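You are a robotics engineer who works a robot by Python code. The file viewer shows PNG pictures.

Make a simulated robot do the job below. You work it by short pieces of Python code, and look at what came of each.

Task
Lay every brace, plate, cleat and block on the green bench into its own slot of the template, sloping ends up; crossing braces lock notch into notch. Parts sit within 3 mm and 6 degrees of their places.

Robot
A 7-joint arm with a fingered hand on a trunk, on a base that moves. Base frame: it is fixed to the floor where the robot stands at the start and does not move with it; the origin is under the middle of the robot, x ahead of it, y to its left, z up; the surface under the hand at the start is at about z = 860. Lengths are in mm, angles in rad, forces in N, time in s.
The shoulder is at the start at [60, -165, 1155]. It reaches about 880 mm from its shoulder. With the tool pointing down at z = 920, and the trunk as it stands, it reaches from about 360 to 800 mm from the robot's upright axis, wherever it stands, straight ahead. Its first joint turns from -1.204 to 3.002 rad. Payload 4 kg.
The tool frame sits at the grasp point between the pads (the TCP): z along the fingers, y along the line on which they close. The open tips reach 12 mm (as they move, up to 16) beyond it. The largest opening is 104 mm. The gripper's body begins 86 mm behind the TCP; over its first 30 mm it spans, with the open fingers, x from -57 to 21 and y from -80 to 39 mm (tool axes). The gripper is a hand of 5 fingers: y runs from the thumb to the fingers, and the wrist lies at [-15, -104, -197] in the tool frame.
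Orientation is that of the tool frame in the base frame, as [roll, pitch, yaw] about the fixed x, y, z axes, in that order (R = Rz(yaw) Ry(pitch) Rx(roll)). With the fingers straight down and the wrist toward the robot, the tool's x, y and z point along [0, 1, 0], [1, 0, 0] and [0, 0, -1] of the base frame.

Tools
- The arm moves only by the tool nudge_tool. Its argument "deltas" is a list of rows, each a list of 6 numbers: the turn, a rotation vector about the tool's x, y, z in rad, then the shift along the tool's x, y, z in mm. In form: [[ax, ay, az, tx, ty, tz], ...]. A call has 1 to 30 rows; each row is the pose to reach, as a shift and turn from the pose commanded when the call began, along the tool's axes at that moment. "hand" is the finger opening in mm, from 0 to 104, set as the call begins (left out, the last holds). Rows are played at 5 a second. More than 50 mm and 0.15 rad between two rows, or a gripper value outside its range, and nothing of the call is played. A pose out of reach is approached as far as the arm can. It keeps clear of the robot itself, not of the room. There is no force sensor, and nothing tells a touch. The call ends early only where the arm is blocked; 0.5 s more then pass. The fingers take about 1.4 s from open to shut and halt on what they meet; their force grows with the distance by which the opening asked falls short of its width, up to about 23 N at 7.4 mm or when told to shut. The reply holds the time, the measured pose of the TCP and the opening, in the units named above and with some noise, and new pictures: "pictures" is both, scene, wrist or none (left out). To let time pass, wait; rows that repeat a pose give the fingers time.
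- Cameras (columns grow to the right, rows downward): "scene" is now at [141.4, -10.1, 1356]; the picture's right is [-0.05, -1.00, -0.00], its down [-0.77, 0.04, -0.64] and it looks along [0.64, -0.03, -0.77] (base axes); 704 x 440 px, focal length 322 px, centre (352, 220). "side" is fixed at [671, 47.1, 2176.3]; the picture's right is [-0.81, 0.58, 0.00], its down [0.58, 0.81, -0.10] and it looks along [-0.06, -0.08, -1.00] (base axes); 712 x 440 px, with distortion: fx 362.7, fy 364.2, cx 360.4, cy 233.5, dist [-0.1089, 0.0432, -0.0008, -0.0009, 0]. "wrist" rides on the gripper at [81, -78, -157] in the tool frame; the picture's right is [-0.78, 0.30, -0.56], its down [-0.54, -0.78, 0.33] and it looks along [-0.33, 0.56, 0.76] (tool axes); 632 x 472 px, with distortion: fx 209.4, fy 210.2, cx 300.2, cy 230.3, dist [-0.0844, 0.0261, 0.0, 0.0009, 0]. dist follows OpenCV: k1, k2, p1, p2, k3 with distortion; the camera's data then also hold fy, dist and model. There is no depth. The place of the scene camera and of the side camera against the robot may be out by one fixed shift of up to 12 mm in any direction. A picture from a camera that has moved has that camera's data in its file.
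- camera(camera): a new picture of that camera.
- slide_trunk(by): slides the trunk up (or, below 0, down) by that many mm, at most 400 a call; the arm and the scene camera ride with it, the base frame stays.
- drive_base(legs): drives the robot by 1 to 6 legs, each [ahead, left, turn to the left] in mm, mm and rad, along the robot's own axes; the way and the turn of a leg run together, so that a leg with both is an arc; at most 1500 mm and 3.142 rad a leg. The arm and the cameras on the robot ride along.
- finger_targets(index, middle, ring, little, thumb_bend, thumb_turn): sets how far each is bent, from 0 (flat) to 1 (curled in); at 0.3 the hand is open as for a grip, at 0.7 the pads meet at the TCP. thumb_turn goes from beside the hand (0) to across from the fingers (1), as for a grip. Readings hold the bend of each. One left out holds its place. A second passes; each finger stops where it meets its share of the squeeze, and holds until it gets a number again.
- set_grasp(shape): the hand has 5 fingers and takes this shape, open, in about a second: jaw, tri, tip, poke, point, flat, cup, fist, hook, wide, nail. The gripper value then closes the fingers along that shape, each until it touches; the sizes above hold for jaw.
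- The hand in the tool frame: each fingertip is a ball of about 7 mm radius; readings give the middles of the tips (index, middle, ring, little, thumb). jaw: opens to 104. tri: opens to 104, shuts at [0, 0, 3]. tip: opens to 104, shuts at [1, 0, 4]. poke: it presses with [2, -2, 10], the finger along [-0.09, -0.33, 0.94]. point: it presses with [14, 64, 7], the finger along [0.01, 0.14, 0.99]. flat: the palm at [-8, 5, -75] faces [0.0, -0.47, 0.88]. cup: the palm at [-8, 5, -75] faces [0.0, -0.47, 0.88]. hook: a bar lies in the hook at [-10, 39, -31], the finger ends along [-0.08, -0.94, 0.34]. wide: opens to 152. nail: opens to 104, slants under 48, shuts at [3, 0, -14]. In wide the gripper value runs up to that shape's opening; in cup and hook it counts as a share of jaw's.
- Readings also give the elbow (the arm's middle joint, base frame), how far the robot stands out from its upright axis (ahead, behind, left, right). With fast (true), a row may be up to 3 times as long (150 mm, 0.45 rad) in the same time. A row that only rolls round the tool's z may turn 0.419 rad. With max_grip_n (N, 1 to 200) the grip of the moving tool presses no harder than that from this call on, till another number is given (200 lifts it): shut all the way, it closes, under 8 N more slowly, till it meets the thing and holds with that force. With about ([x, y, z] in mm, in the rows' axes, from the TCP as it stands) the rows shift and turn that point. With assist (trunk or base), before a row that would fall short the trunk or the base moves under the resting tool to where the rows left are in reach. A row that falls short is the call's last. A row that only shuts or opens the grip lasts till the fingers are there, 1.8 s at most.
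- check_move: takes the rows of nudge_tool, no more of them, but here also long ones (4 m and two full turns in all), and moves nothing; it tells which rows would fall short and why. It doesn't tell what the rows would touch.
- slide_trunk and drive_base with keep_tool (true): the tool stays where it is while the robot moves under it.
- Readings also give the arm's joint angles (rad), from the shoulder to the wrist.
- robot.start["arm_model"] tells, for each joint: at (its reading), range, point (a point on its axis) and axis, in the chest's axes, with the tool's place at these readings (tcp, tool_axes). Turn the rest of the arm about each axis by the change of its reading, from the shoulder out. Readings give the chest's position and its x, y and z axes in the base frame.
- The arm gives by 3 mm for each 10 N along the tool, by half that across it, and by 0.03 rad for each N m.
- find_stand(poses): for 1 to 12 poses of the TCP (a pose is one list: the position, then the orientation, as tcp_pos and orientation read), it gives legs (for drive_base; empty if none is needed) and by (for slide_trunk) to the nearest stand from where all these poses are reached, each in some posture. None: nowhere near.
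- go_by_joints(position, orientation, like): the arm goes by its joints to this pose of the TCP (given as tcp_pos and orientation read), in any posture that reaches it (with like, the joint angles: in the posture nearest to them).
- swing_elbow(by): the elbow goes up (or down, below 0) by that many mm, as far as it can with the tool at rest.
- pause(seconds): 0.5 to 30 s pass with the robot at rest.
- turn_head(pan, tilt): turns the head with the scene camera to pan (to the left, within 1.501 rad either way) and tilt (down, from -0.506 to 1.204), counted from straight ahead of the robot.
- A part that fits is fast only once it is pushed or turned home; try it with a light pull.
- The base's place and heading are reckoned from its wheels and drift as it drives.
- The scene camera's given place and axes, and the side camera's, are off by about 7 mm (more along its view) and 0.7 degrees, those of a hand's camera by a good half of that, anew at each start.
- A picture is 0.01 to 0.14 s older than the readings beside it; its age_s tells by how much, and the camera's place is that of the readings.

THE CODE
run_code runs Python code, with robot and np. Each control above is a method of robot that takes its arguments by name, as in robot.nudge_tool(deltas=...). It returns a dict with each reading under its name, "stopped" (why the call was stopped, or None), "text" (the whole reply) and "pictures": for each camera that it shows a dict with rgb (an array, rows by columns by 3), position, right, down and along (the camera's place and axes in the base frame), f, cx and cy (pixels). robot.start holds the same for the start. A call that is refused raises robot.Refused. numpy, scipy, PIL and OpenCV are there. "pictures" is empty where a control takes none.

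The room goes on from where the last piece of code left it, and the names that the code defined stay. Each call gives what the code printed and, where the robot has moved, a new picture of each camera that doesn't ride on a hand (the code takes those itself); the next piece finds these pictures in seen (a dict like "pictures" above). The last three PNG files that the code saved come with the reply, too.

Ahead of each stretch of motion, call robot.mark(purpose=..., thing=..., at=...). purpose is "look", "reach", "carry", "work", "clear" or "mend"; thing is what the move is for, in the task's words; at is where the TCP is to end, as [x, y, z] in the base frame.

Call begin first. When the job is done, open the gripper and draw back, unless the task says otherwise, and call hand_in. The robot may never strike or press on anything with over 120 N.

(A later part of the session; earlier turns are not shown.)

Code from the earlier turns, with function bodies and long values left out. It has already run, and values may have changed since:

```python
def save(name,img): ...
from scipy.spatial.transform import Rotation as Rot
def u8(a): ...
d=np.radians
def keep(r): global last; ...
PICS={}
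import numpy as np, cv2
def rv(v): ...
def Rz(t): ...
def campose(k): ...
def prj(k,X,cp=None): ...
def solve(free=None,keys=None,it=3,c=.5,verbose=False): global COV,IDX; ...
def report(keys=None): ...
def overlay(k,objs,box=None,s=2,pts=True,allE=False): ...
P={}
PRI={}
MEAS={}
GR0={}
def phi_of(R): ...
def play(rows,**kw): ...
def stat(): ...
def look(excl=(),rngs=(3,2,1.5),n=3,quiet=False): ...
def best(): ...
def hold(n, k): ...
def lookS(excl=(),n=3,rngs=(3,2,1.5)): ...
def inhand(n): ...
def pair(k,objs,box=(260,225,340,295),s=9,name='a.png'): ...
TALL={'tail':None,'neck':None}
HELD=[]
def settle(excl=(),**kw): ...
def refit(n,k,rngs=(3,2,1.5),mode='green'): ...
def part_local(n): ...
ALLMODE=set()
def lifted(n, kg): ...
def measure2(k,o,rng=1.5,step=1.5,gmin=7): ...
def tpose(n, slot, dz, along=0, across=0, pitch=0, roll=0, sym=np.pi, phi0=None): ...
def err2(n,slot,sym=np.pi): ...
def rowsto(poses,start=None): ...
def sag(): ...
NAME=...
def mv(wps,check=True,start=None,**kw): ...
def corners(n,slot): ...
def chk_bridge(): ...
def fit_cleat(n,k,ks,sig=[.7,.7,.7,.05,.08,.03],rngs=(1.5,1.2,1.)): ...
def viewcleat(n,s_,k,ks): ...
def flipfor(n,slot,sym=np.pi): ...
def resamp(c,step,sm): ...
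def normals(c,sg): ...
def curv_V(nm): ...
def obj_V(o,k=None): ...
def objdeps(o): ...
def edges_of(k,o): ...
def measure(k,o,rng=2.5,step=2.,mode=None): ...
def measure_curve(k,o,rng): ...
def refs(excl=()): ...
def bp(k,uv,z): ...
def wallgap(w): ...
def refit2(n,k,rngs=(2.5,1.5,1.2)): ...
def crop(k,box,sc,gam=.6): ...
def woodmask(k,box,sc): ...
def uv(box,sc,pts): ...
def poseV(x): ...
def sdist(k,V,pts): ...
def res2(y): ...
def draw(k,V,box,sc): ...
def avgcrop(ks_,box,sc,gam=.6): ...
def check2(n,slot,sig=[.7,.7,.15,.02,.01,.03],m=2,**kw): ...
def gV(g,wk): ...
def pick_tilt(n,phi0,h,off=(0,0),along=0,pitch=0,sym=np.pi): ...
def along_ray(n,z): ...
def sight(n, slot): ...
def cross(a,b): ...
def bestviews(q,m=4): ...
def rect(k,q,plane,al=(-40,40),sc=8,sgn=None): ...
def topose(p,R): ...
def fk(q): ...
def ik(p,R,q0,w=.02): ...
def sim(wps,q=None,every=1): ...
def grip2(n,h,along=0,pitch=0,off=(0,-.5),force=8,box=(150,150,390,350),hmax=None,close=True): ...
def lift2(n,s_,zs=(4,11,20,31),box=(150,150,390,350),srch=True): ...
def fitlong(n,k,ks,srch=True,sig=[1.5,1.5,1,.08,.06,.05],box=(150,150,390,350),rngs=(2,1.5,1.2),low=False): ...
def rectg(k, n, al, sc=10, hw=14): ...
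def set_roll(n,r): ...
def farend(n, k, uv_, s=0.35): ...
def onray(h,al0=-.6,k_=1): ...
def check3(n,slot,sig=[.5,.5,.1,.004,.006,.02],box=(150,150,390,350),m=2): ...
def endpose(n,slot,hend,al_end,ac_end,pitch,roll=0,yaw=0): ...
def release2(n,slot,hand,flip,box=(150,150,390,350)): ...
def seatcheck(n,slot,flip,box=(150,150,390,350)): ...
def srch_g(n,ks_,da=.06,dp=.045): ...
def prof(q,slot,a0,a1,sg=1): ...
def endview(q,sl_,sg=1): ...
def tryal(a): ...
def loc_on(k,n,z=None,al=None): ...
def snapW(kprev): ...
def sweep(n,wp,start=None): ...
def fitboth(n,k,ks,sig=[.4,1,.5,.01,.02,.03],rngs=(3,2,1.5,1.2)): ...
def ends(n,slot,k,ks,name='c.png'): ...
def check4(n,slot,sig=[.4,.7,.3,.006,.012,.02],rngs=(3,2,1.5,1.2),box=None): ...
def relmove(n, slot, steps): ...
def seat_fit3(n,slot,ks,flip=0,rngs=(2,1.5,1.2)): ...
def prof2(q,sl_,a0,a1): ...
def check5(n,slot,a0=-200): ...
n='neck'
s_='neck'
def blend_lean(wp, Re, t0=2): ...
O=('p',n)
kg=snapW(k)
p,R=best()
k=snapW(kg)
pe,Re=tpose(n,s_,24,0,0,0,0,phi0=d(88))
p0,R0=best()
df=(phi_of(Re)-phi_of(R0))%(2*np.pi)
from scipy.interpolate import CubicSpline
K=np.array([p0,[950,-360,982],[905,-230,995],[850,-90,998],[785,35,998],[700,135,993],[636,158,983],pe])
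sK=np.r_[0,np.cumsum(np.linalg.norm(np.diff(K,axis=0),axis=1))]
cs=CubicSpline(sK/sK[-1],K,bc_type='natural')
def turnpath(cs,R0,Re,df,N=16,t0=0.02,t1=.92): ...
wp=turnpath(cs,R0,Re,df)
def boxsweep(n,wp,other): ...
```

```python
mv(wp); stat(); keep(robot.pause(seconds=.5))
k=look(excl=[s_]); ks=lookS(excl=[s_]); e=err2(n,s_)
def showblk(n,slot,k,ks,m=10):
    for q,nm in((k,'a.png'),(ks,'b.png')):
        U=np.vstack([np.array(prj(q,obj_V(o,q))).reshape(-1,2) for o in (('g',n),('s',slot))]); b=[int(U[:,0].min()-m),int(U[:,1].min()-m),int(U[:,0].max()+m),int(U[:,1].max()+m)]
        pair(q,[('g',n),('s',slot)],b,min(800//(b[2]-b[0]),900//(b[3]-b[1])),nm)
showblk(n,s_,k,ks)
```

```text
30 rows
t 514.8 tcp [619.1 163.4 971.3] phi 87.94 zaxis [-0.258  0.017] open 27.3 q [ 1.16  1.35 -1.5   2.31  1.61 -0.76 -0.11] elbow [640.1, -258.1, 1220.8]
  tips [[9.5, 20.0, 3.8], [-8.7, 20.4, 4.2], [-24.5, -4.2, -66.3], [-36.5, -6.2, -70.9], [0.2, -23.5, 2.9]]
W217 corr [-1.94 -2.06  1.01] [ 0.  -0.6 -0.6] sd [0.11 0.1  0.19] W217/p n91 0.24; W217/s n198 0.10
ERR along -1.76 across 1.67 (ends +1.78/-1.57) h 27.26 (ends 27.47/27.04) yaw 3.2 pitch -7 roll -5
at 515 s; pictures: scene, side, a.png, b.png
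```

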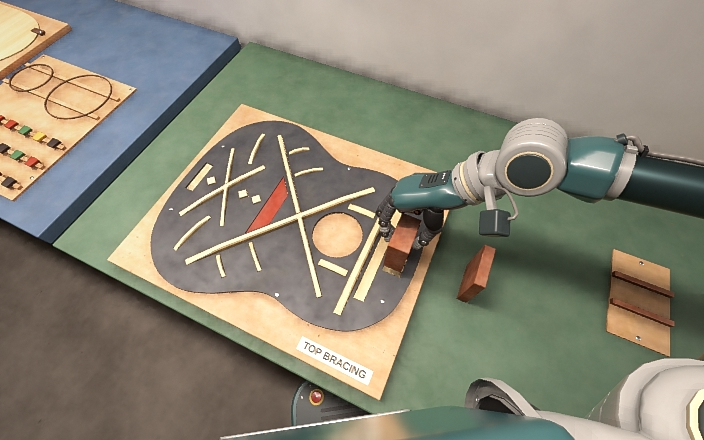

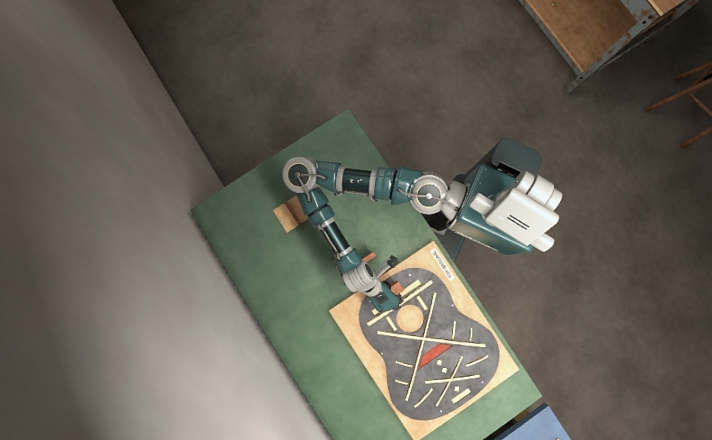

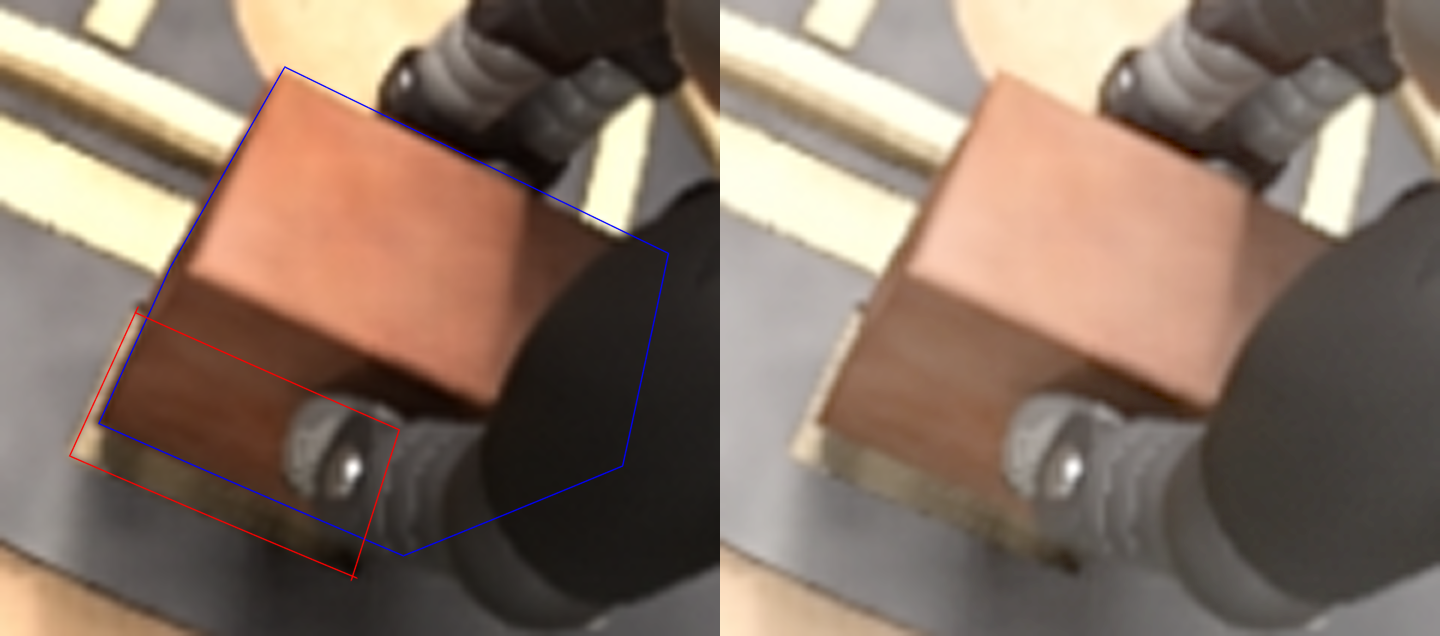

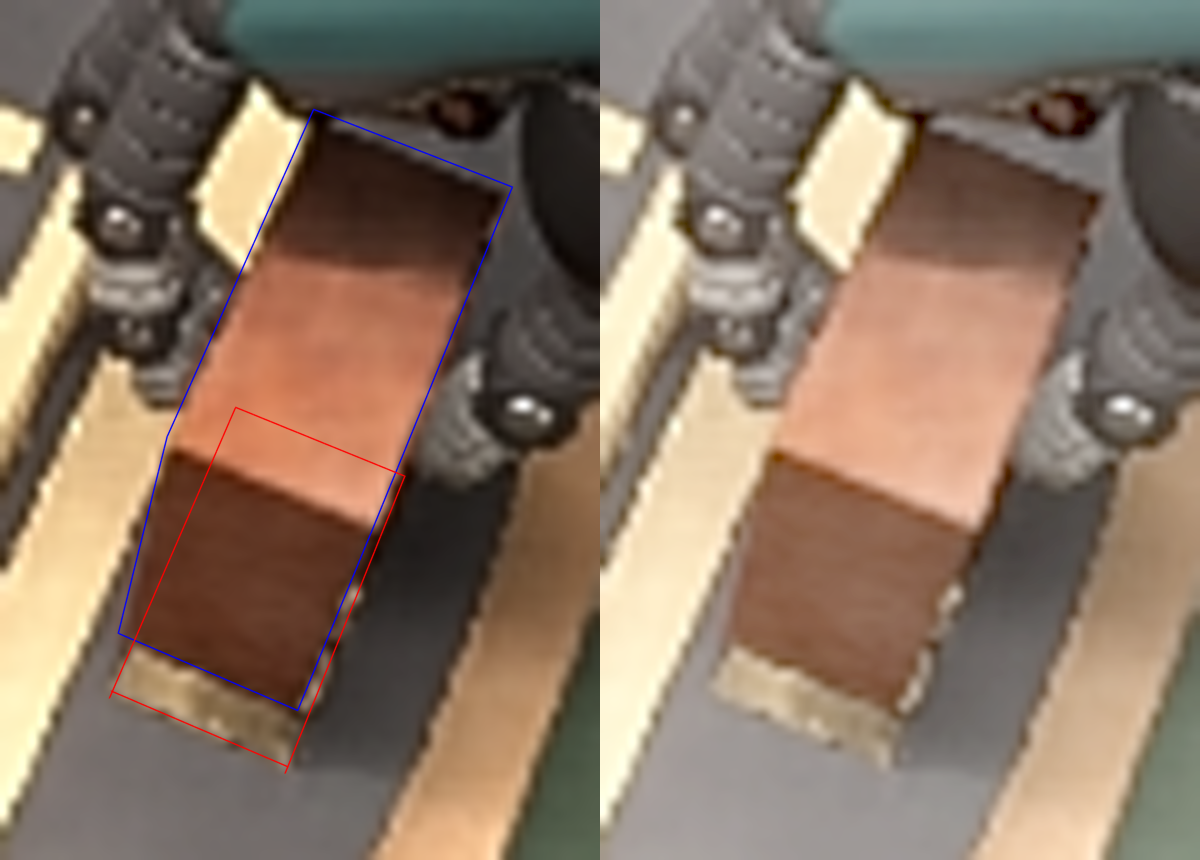

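```python
from scipy.optimize import least_squares
from scipy.ndimage import map_coordinates
BF=[((0,1,2,3),(0,0,-1)),((4,5,6,7),(0,0,1)),((0,1,5,4),(0,-1,0)),((1,2,6,5),(1,0,0)),((2,3,7,6),(0,1,0)),((3,0,4,7),(-1,0,0))]
def blk_edges(q,V,zmin=None):
    pc=campose(q)[1]; cen=V.mean(0); vis={}
    for f,_ in BF:
        c=V[list(f)].mean(0); nn=(c-cen)/np.linalg.norm(c-cen); ca=nn@(pc-c)/np.linalg.norm(pc-c)
        for a in range(4): vis.setdefault(tuple(sorted((f[a],f[(a+1)%4]))),[]).append(ca)
    return [(e_,'sil' if min(v)<=0 else 'in') for e_,v in vis.items() if max(v)>0 and (min(v)<=0 or min(v)>.12)]
def blk_meas(q,V,rng,zmin=None):
    im=PICS[q]['rgb'].astype(float); out=[]; Uc=np.array(prj(q,V.mean(0)[None])).reshape(2); ss=np.arange(-rng-2.5,rng+2.51,.25)
    for (i,j),kind in blk_edges(q,V):
        U=np.array(prj(q,V[[i,j]])).reshape(2,2); ln=np.linalg.norm(U[1]-U[0]); N=int(ln/1.2)
        if N<4: continue
        for t in np.linspace(2/ln,1-2/ln,N):
            X=V[i]+(V[j]-V[i])*t
            if zmin is not None and X[2]<zmin: continue
            u2=np.array(prj(q,np.array([X,X+(V[j]-V[i])*.01]))).reshape(2,2); u=u2[0]; tv=u2[1]-u; tv/=np.linalg.norm(tv); nv=np.array([-tv[1],tv[0]])
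            if nv@(u-Uc)<0: nv=-nv
            pr=np.mean([np.stack([map_coordinates(im[...,c],[(u[1]+w*tv[1]+ss*nv[1]),(u[0]+w*tv[0]+ss*nv[0])],order=1) for c in range(3)],1) for w in(-.7,0,.7)],0)
            gr=np.linalg.norm(pr[4:]-pr[:-4],axis=1); s2=ss[2:-2]; m=np.abs(s2)<=rng; a=np.argmax(np.where(m,gr,0))
            if a<1 or a>=len(gr)-1 or gr[a]<gr[a-1] or gr[a]<gr[a+1] or gr[a]<14: continue
            red=lambda c: c[0]>1.22*c[1] and c[0]-c[1]>14
            ci,co=pr[max(a+2-8,0)],pr[min(a+2+8,len(pr)-1)]
            if not red(ci) or (kind=='in' and not red(co)): continue
            s=s2[a]+.25*.5*(gr[a-1]-gr[a+1])/(gr[a-1]-2*gr[a]+gr[a+1]-1e-9); out.append((i,j,t,*(u+s*nv),*nv))
    return np.array(out).reshape(-1,7)
BM={}
def blockfit(n,qs,O=None,sig=[1.5,1.5,1,.03,.03,.03],rngs=(3,2,1.5,1.2),fitH=False,zmin=None):
    O=O or ('g',n); key=('g_'+n) if O[0]=='g' else 'o_'+O[1]; g0=P[key].copy(); H0=P['h_'+n][2]
    def setx(x): P[key][:]=x[:6]; P['h_'+n][2]=x[6]
    for rng in rngs:
        for q in qs: BM[q]=blk_meas(q,obj_V(O,q),rng,zmin)
        def res(x,split=False):
            setx(x); r=[]
            for q in qs:
                V=obj_V(O,q); m=BM[q]; i,j=m[:,0].astype(int),m[:,1].astype(int); U=np.array(prj(q,V[i]+(V[j]-V[i])*m[:,2:3])).reshape(-1,2); r.append(((U-m[:,3:5])*m[:,5:7]).sum(1))
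            if split: return r
            r=np.concatenate(r)/.35; r=np.sign(r)*np.sqrt(np.log1p(r**2))*.5
            return np.r_[r,(x[:6]-g0)/sig,(x[6]-H0)/(2 if fitH else 1e-3)]
        S=least_squares(res,np.r_[P[key],P['h_'+n][2]],x_scale=[1,1,1,.01,.01,.01,1],diff_step=None); rr=res(S.x,True)
    sdv=np.sqrt(np.diag(np.linalg.inv(S.jac.T@S.jac))); print('blockfit',key,(P[key]-g0).round(3),'H %.1f'%P['h_'+n][2],'sd',sdv.round(3),[(q,len(r),round(float(np.median(abs(r))*1.48),2)) for q,r in zip(qs,rr)])
def showblk(n,slot,k,ks,m=8,O=None):
    O=O or ('g',n)
    for q,nm in((k,'a.png'),(ks,'b.png')):
        V=obj_V(O,q); U=np.vstack([np.array(prj(q,X)).reshape(-1,2) for X in (V,obj_V(('s',slot),q))]); b=[int(U[:,0].min()-m),int(U[:,1].min()-m),int(U[:,0].max()+m),int(U[:,1].max()+m)]; sc=min(800//(b[2]-b[0]),900//(b[3]-b[1]))
        raw=u8(255*(overlay(q,[],b,sc)/255.)**.6); im=u8(255*(overlay(q,[('s',slot)],b,sc)/255.)**.7).copy(); f=lambda u:tuple(int(v) for v in np.round(((np.array(u)-b[:2]+.5)*sc-.5)*8))
        for (i,j),_ in blk_edges(q,V):
            L_=np.array(prj(q,V[i]+(V[j]-V[i])*np.linspace(0,1,6)[:,None])).reshape(-1,2)
            for a in range(5): cv2.line(im,f(L_[a]),f(L_[a+1]),(0,0,255),1,cv2.LINE_AA,3)
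        for r in BM.get(q,[]): cv2.circle(im,f(r[3:5]),10,(0,255,255),-1,cv2.LINE_AA,3)
        save(nm,np.hstack([im,raw]))
blockfit(n,[k,ks],fitH=True); e=err2(n,s_); showblk(n,s_,k,ks)
```

```text
blockfit g_neck [ 0.938 -0.646  0.464  0.014  0.008 -0.002] H 85.0 sd [0.252 0.218 0.609 0.004 0.004 0.004 0.698] [('W217', 155, 0.19), ('S146', 134, 0.35)]
ERR along -0.74 across 1.03 (ends +0.97/-1.09) h 27.04 (ends 27.51/26.58) yaw -1.8 pitch -15 roll 8
at 515 s; pictures: a.png, b.png
```

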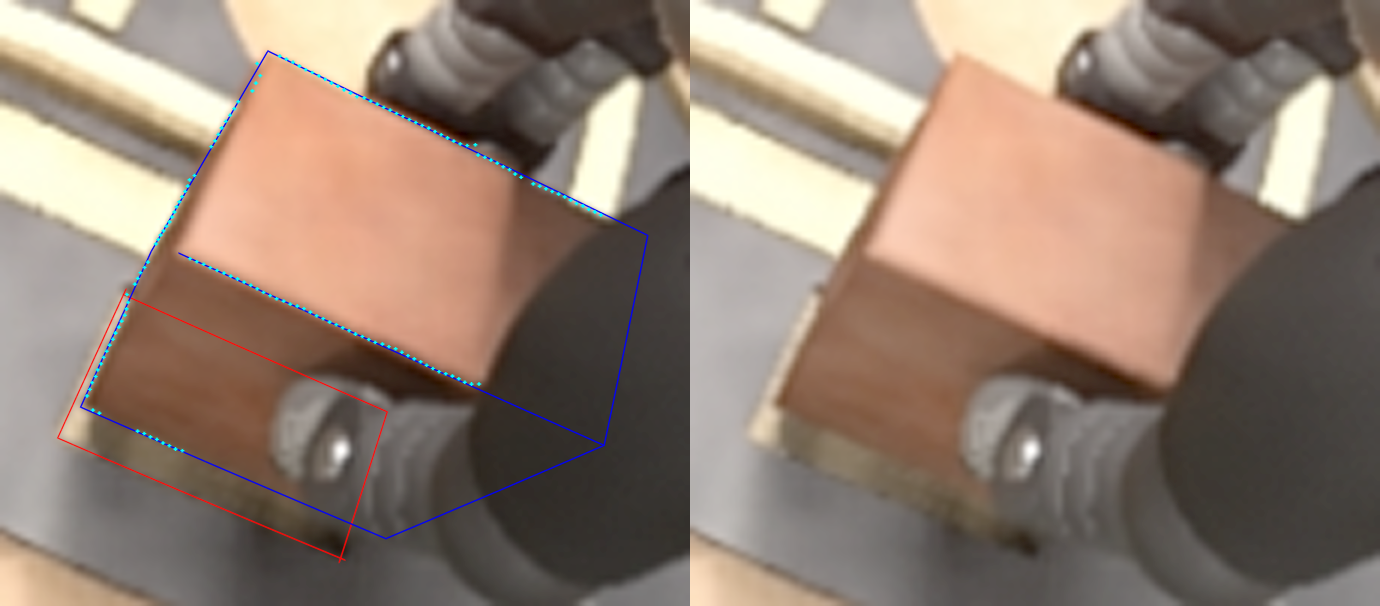

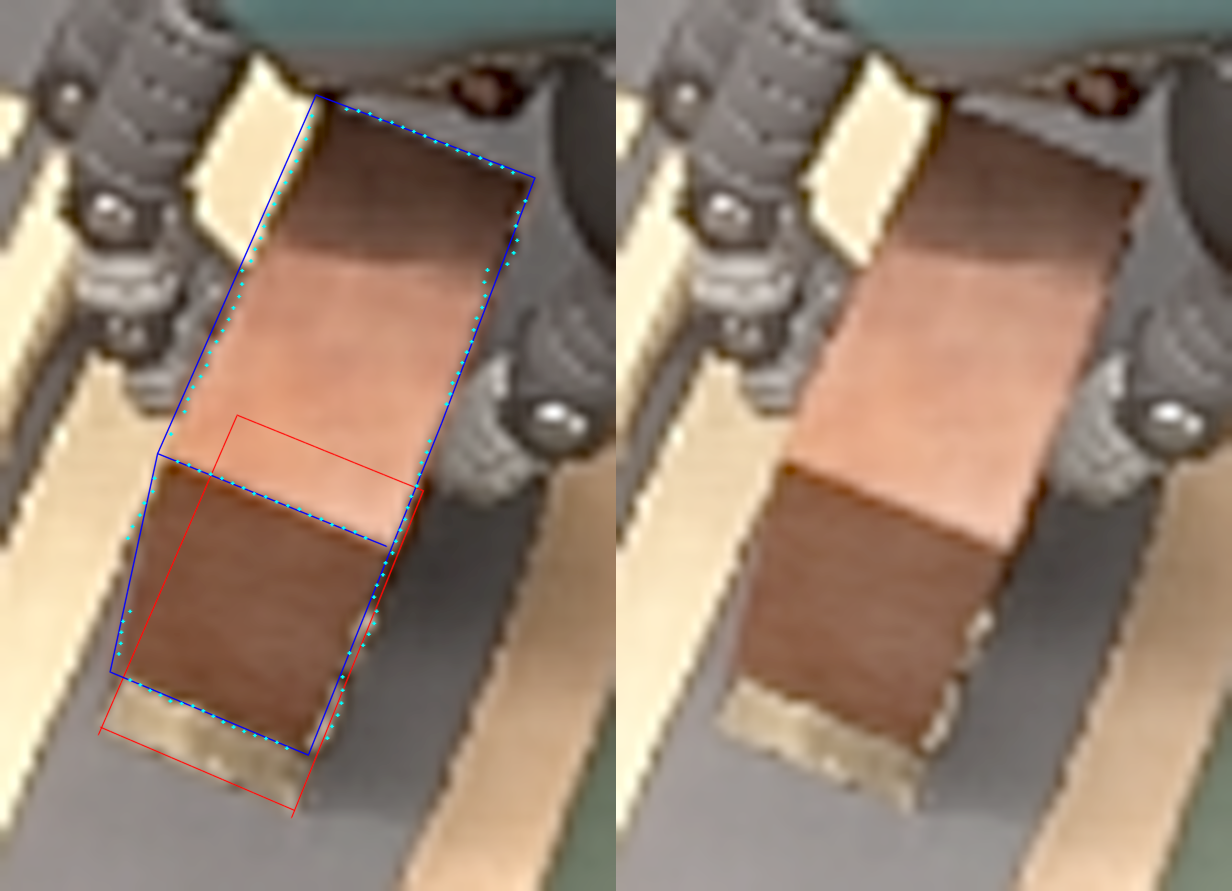

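```python
w=tpose(n,s_,9.5,-1.2,1.2,.04,-.07)
mv([w],vmax=6,rad=0); stat()
def checkB(n,slot,**kw):
    k=settle(excl=[slot]); ks=lookS(excl=[slot]); blockfit(n,[k,ks],**kw); e=err2(n,slot); showblk(n,slot,k,ks); corners(n,slot); print('sag',sag().round(1)); return k,ks,e
def corners(n,slot):
    p,R=best(); Rg,tg=inhand(n); s=P['s_'+slot]; Ro=Rz(s[2]); ex=max([Ro[:,0],-Ro[:,0]],key=lambda a:a@R[:,0]); ey=np.cross([0,0,-1],ex)
    X=(part_local(n)[:4]@Rg.T+tg)@R.T+p-[s[0],s[1],P['tz'][0]]; L=np.c_[X@ex,X@ey,X[:,2]]; L=L[np.lexsort((L[:,1]>0,L[:,0]<0))]
    for l in L: print('  corner %+d%+d: gap to end %.2f, to side %.2f, h %.2f'%(np.sign(l[0]),np.sign(l[1]),s[3]/2-abs(l[0]),s[4]/2-abs(l[1]),l[2]))
k,ks,e=checkB(n,s_,sig=[.7,.7,.4,.015,.015,.015])
```

```text
5 rows
t 516.5 tcp [616.5 158.6 952.9] phi 88.05 zaxis [-0.202  0.091] open 27.3 q [ 1.09  1.4  -1.53  2.34  1.53 -0.61 -0.18] elbow [625.5, -264.4, 1222.9]
  tips [[9.5, 20.0, 3.8], [-8.7, 20.4, 4.2], [-24.5, -4.2, -66.3], [-36.5, -6.2, -70.9], [0.2, -23.5, 2.9]]
W218 corr [-2.07 -3.37 -0.21] [ 1.2  2.4 -0.2] sd [0.11 0.08 0.2 ] W218/p n97 0.20; W218/s n142 0.11
blockfit g_neck [ 0.103 -0.283 -0.014  0.004 -0.001  0.002] H 85.0 sd [0.153 0.298 0.239 0.003 0.003 0.005 0.001] [('W218', 159, 0.2), ('S147', 114, 0.32)]
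ERR along -1.61 across 0.62 (ends +0.61/-0.63) h 9.02 (ends 7.73/10.32) yaw -0.4 pitch 40 roll -68
  corner +1-1: gap to end 2.00, to side 0.94, h 6.58
  corner +1+1: gap to end 1.90, to side -0.27, h 8.90
  corner -1-1: gap to end -1.33, to side 0.97, h 9.14
  corner -1+1: gap to end -1.22, to side -0.29, h 11.46
sag [ 1.2  0.  -0.4]
at 517 s; pictures: scene, side, a.png, b.png
```

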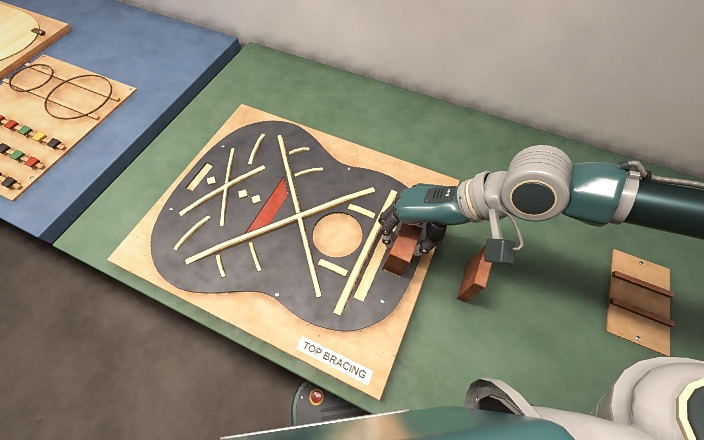

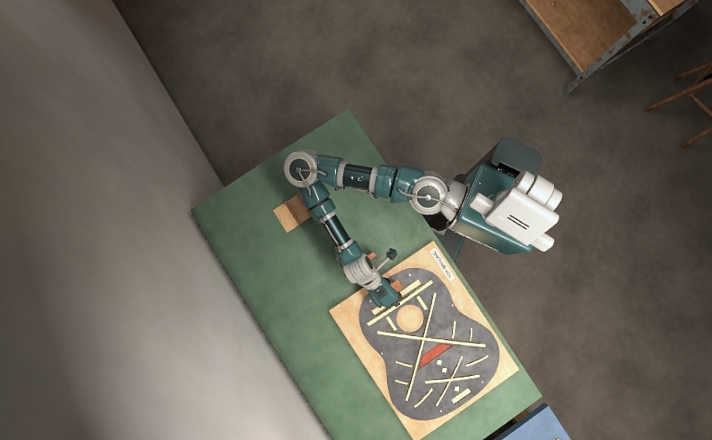

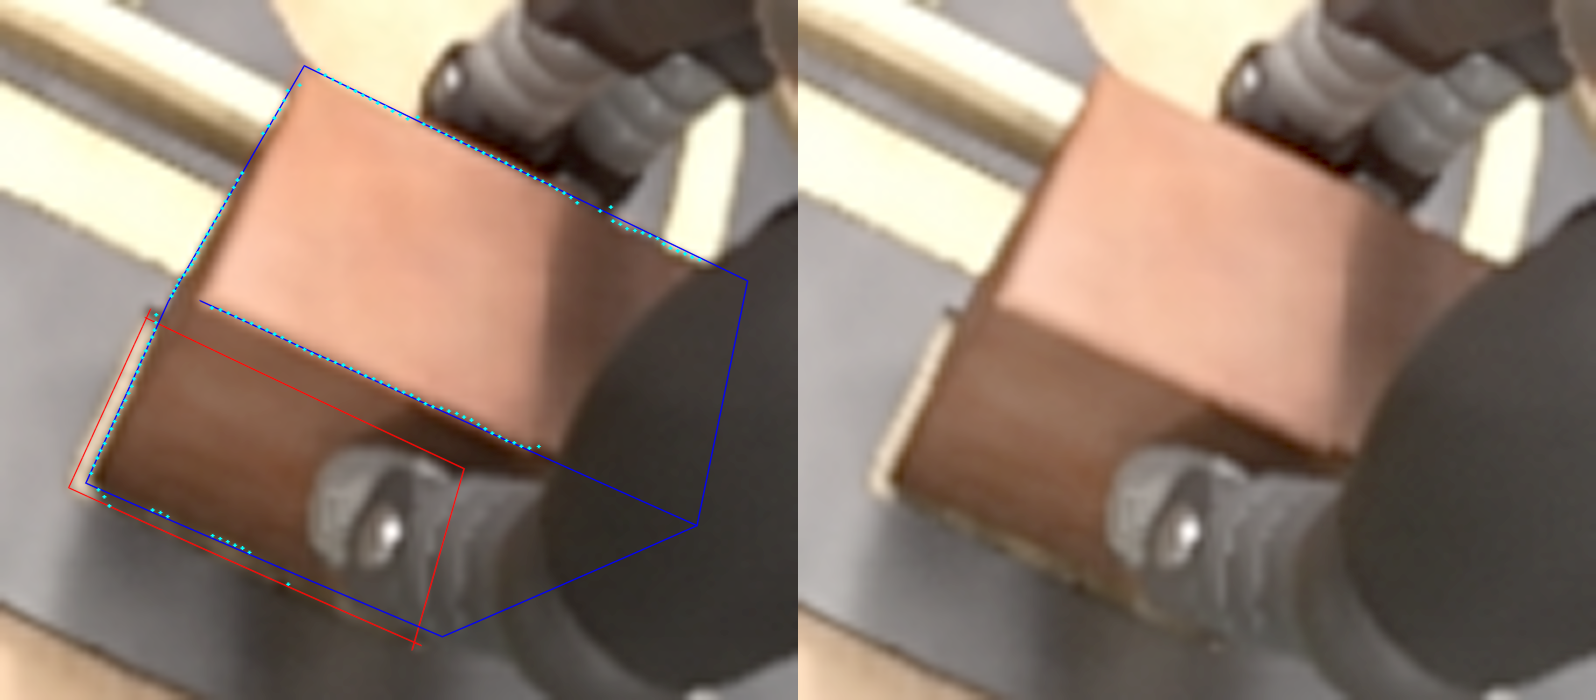

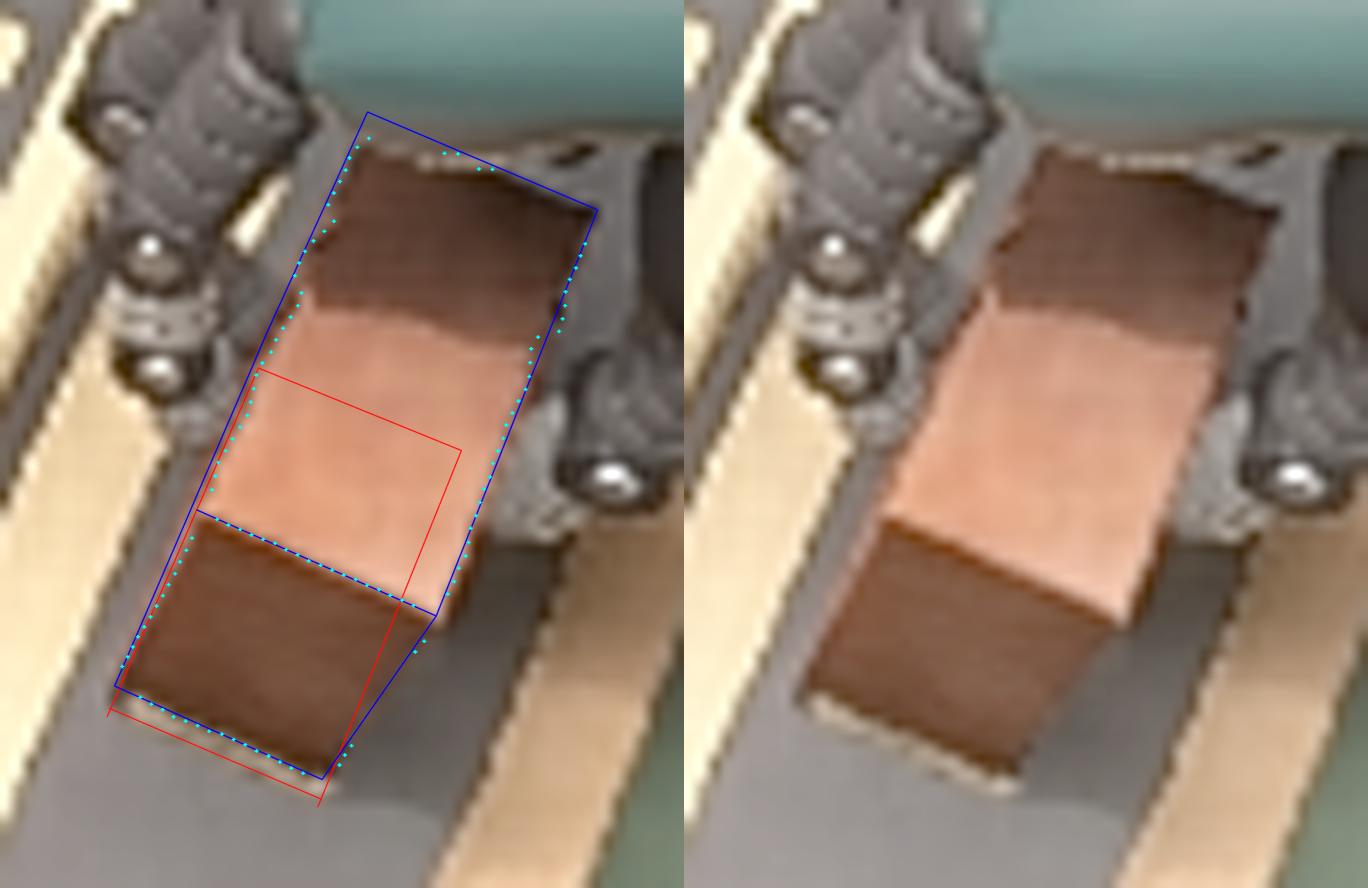

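```python
w=[tpose(n,s_,*a) for a in((6.7,-1.5,.8,.04,-.07),(4.8,-1.3,.7,.04,-.07),(4.7,-.4,0,.04,-.07),(4.6,.5,-.6,.04,-.07),(4.0,.6,-.6,.03,-.05),(3.1,.5,-.5,.018,-.03),(2.3,.4,-.4,.01,-.015))]
play(rowsto(w)); stat()
k,ks,e=checkB(n,s_,sig=[1,1,.5,.02,.02,.02],zmin=P['tz'][0]+4.3)
```

```text
t 518.8 tcp [614.7 160.8 948.9] phi 88.00 zaxis [-0.23   0.041] open 26.8 q [ 1.1   1.36 -1.53  2.32  1.52 -0.67 -0.13] elbow [637.2, -261.0, 1214.9]
  tips [[9.5, 20.0, 3.8], [-8.7, 20.4, 4.2], [-24.5, -4.2, -66.3], [-36.5, -6.2, -70.9], [1.2, -23.0, 3.8]]
W219 corr [-1.69 -2.34 -0.07] [0.3 1.2 0.5] sd [0.1  0.08 0.18] W219/p n94 0.19; W219/s n157 0.12
blockfit g_neck [-1.419 -0.392 -0.234  0.009 -0.033 -0.005] H 85.0 sd [0.355 0.454 0.297 0.005 0.005 0.005 0.001] [('W219', 125, 0.29), ('S148', 108, 0.37)]
ERR along -0.33 across -0.89 (ends +-1.16/--0.61) h 3.82 (ends 2.28/5.36) yaw -8.5 pitch 48 roll -9
  corner +1-1: gap to end 0.83, to side -0.86, h 2.15
  corner +1+1: gap to end 0.53, to side 1.46, h 2.44
  corner -1-1: gap to end -0.13, to side -0.31, h 5.20
  corner -1+1: gap to end 0.17, to side 0.92, h 5.49
sag [-1.  -0.2  1.8]
at 519 s; pictures: scene, side, a.png, b.png
```

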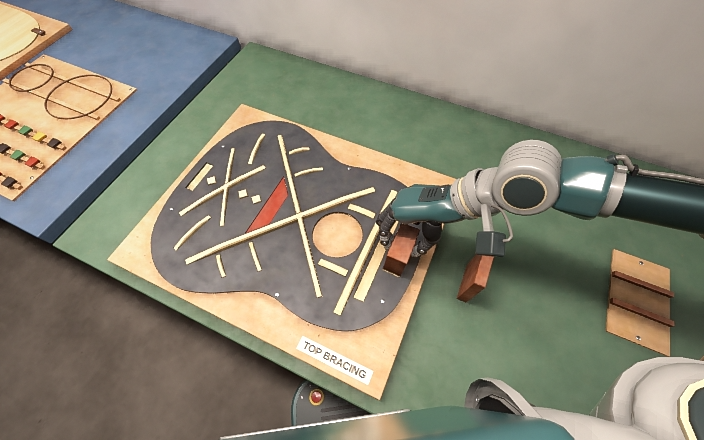

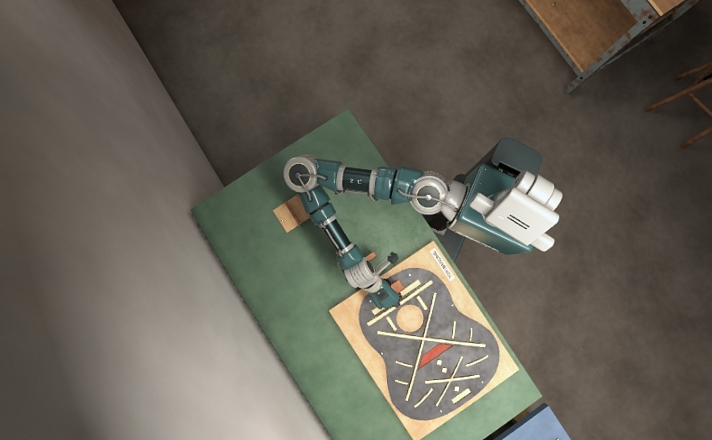

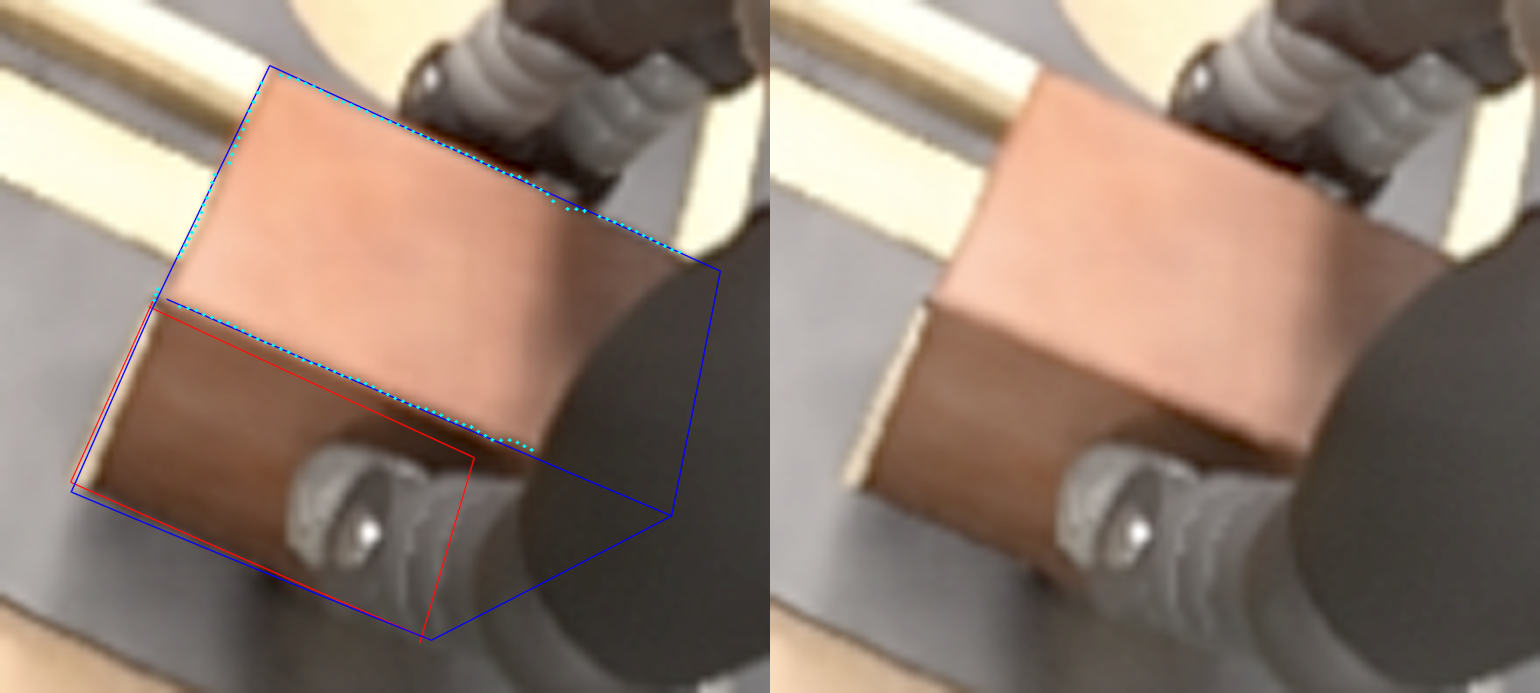

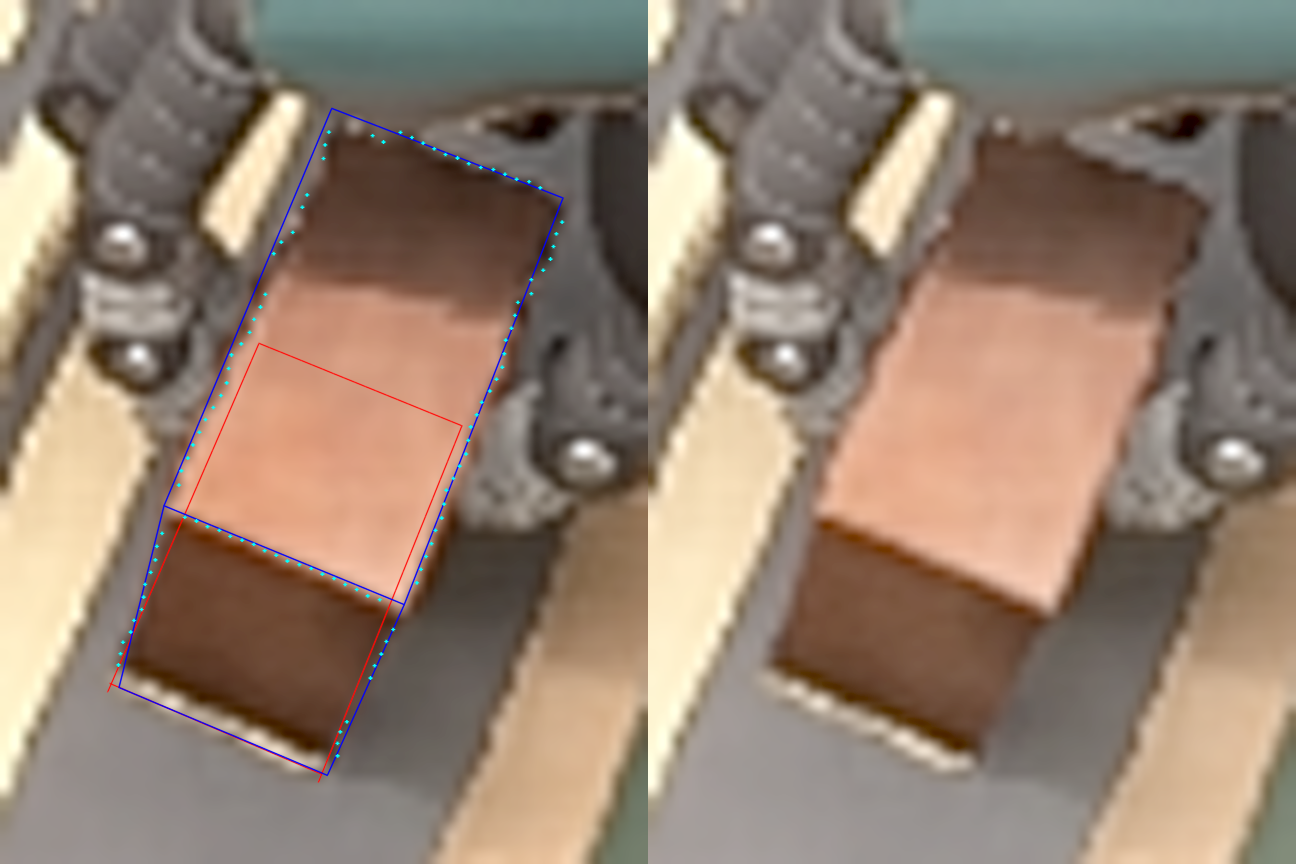

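```python
P['g_'+n][0]-=1.8; P['g_'+n][4]-=.028
blockfit(n,[k,ks],sig=[2,1,.7,.02,.04,.02],rngs=(2,1.5,1.2)); e=err2(n,s_); corners(n,s_); showblk(n,s_,k,ks)
```

```text
blockfit g_neck [-0.367  0.5   -0.779 -0.01  -0.001  0.01 ] H 85.0 sd [0.254 0.209 0.28  0.003 0.003 0.005 0.001] [('W219', 177, 0.22), ('S148', 120, 0.3)]
ERR along -2.62 across -0.39 (ends +-0.26/--0.53) h 4.10 (ends 1.62/6.57) yaw 4.2 pitch 77 roll -16
  corner +1-1: gap to end 2.98, to side 0.04, h 1.37
  corner +1+1: gap to end 3.08, to side 0.56, h 1.92
  corner -1-1: gap to end -2.16, to side -0.22, h 6.27
  corner -1+1: gap to end -2.26, to side 0.83, h 6.82
at 519 s; pictures: a.png, b.png
```

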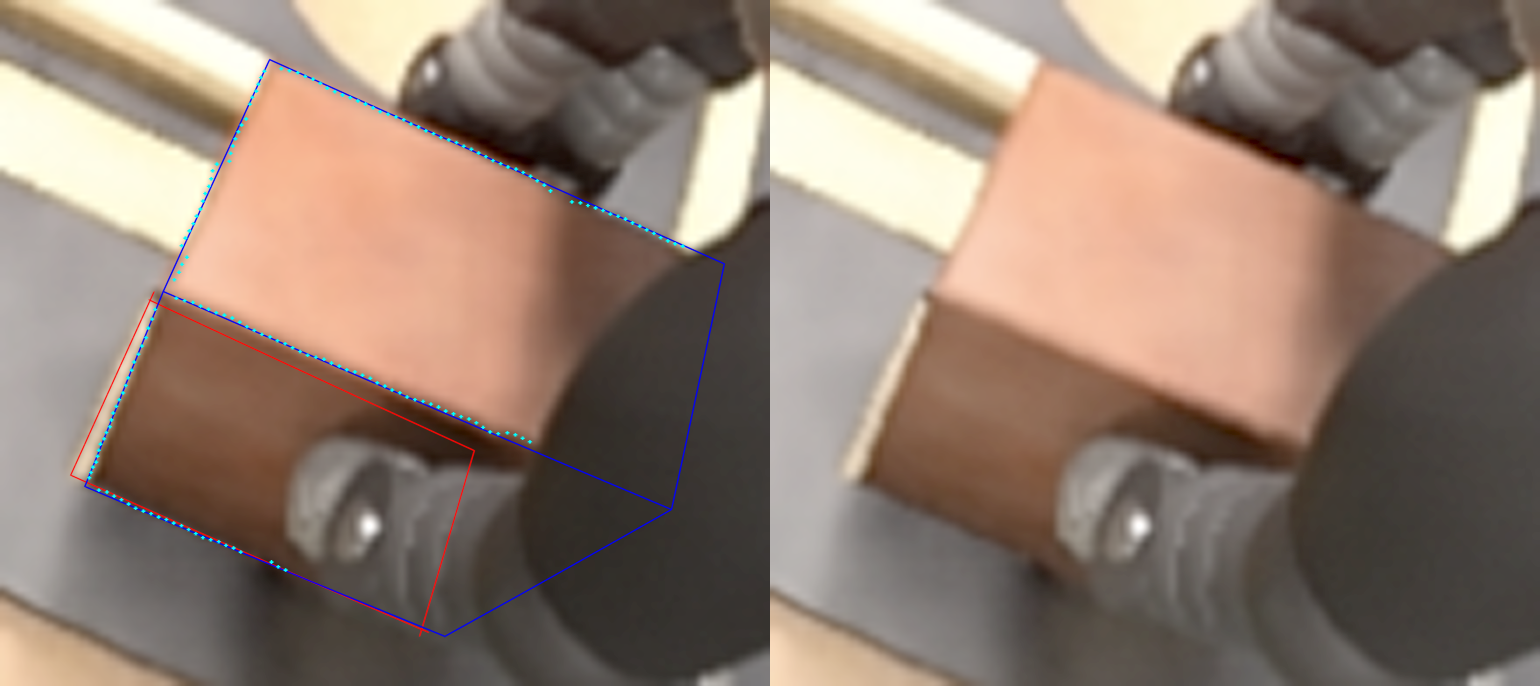

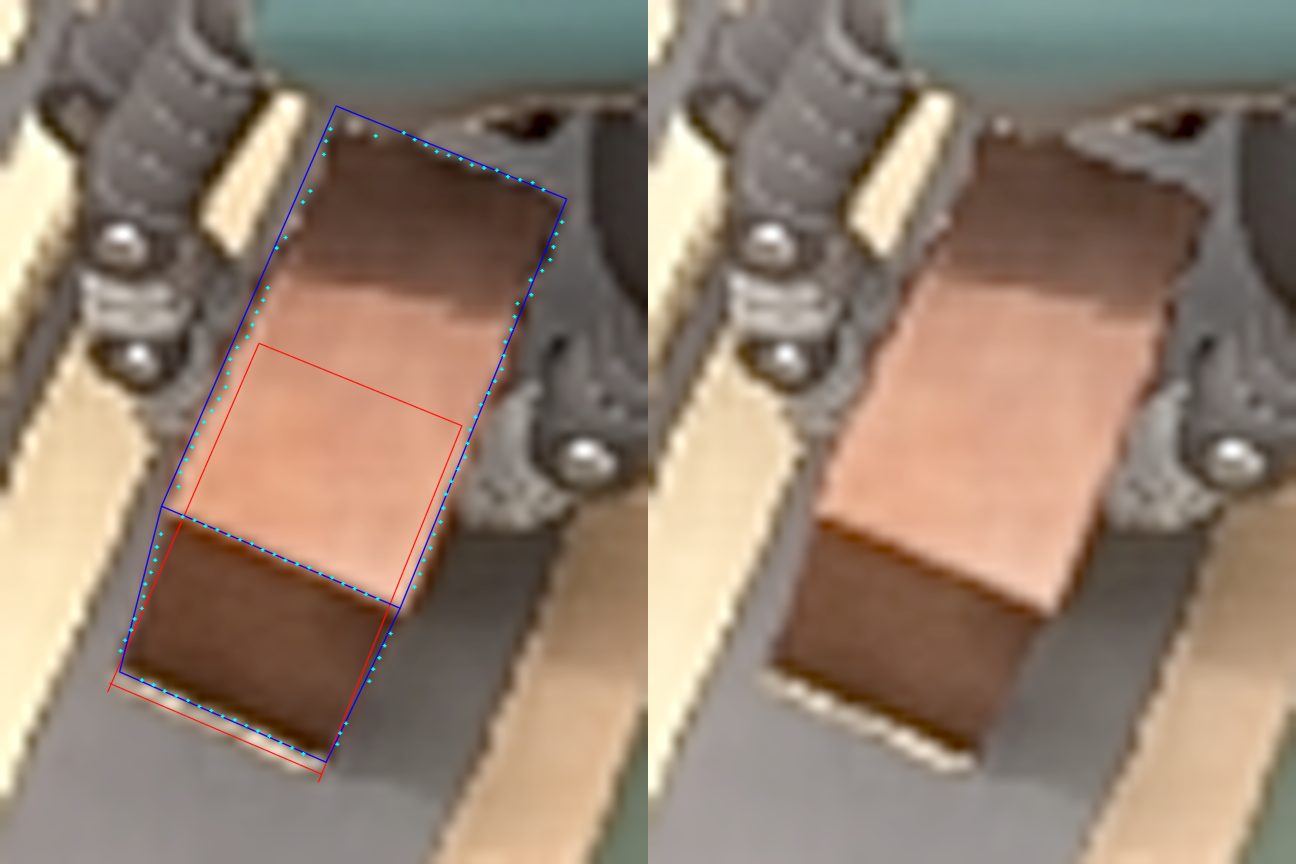

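```python
play(relmove(n,s_,[(.2,.1,1.5,0,0,0),(.8,.2,2.6,0,0,0),(1.5,.2,2.8,0,0,0)])); stat()
k=settle(excl=[s_]); ks=lookS(excl=[s_])
def blocksearch(n,k,ks):
    g=P['g_'+n].copy(); res=[]; Hh=np.linalg.norm(g[:3])
    for dp in np.arange(-.06,.061,.02):
        P['g_'+n][:]=g; Q=rv(np.array([0,dp,0])); P['g_'+n][:3]=Q@g[:3]; P['g_'+n][3:]=Rot.from_matrix(Q@rv(g[3:])).as_rotvec()
        res.append((sum(len(blk_meas(q,obj_V(('g',n),q),.9)) for q in(k,ks)),dp,P['g_'+n].copy()))
    res.sort(key=lambda a:-a[0]); print([(r[0],round(r[1],2)) for r in res]); P['g_'+n][:]=res[0][2]
blocksearch(n,k,ks); blockfit(n,[k,ks],sig=[2,1,.7,.02,.04,.02],rngs=(2,1.5,1.2)); e=err2(n,s_); corners(n,s_); showblk(n,s_,k,ks); print(sag())
```

```text
t 520.1 tcp [615.1 161.2 950.4] phi 88.08 zaxis [-0.231  0.043] open 27.3 q [ 1.1   1.36 -1.53  2.32  1.52 -0.67 -0.12] elbow [637.2, -261.0, 1214.9]
  tips [[9.5, 20.0, 3.8], [-8.7, 20.4, 4.2], [-24.5, -4.2, -66.3], [-36.5, -6.2, -70.9], [0.4, -24.2, 3.2]]
W220 corr [-2.54 -3.36 -0.37] [ 0.4  0.8 -0.2] sd [0.1  0.08 0.18] W220/p n93 0.23; W220/s n178 0.11
[(263, np.float64(0.04)), (261, np.float64(0.02)), (223, np.float64(0.0)), (221, np.float64(0.06)), (199, np.float64(-0.02)), (196, np.float64(-0.04)), (181, np.float64(-0.06))]
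blockfit g_neck [-0.324 -0.765 -0.062  0.005  0.001 -0.01 ] H 85.0 sd [0.19  0.223 0.295 0.003 0.003 0.004 0.001] [('W220', 168, 0.24), ('S149', 124, 0.33)]
ERR along 0.38 across -0.64 (ends +-0.92/--0.36) h 5.31 (ends 4.17/6.46) yaw -8.8 pitch 35 roll -13
  corner +1-1: gap to end 0.11, to side -0.62, h 3.96
  corner +1+1: gap to end -0.21, to side 1.22, h 4.41
  corner -1-1: gap to end 0.56, to side -0.06, h 6.22
  corner -1+1: gap to end 0.87, to side 0.66, h 6.67
[ 0.646 -0.045  0.518]
at 521 s; pictures: scene, side, a.png, b.png
```

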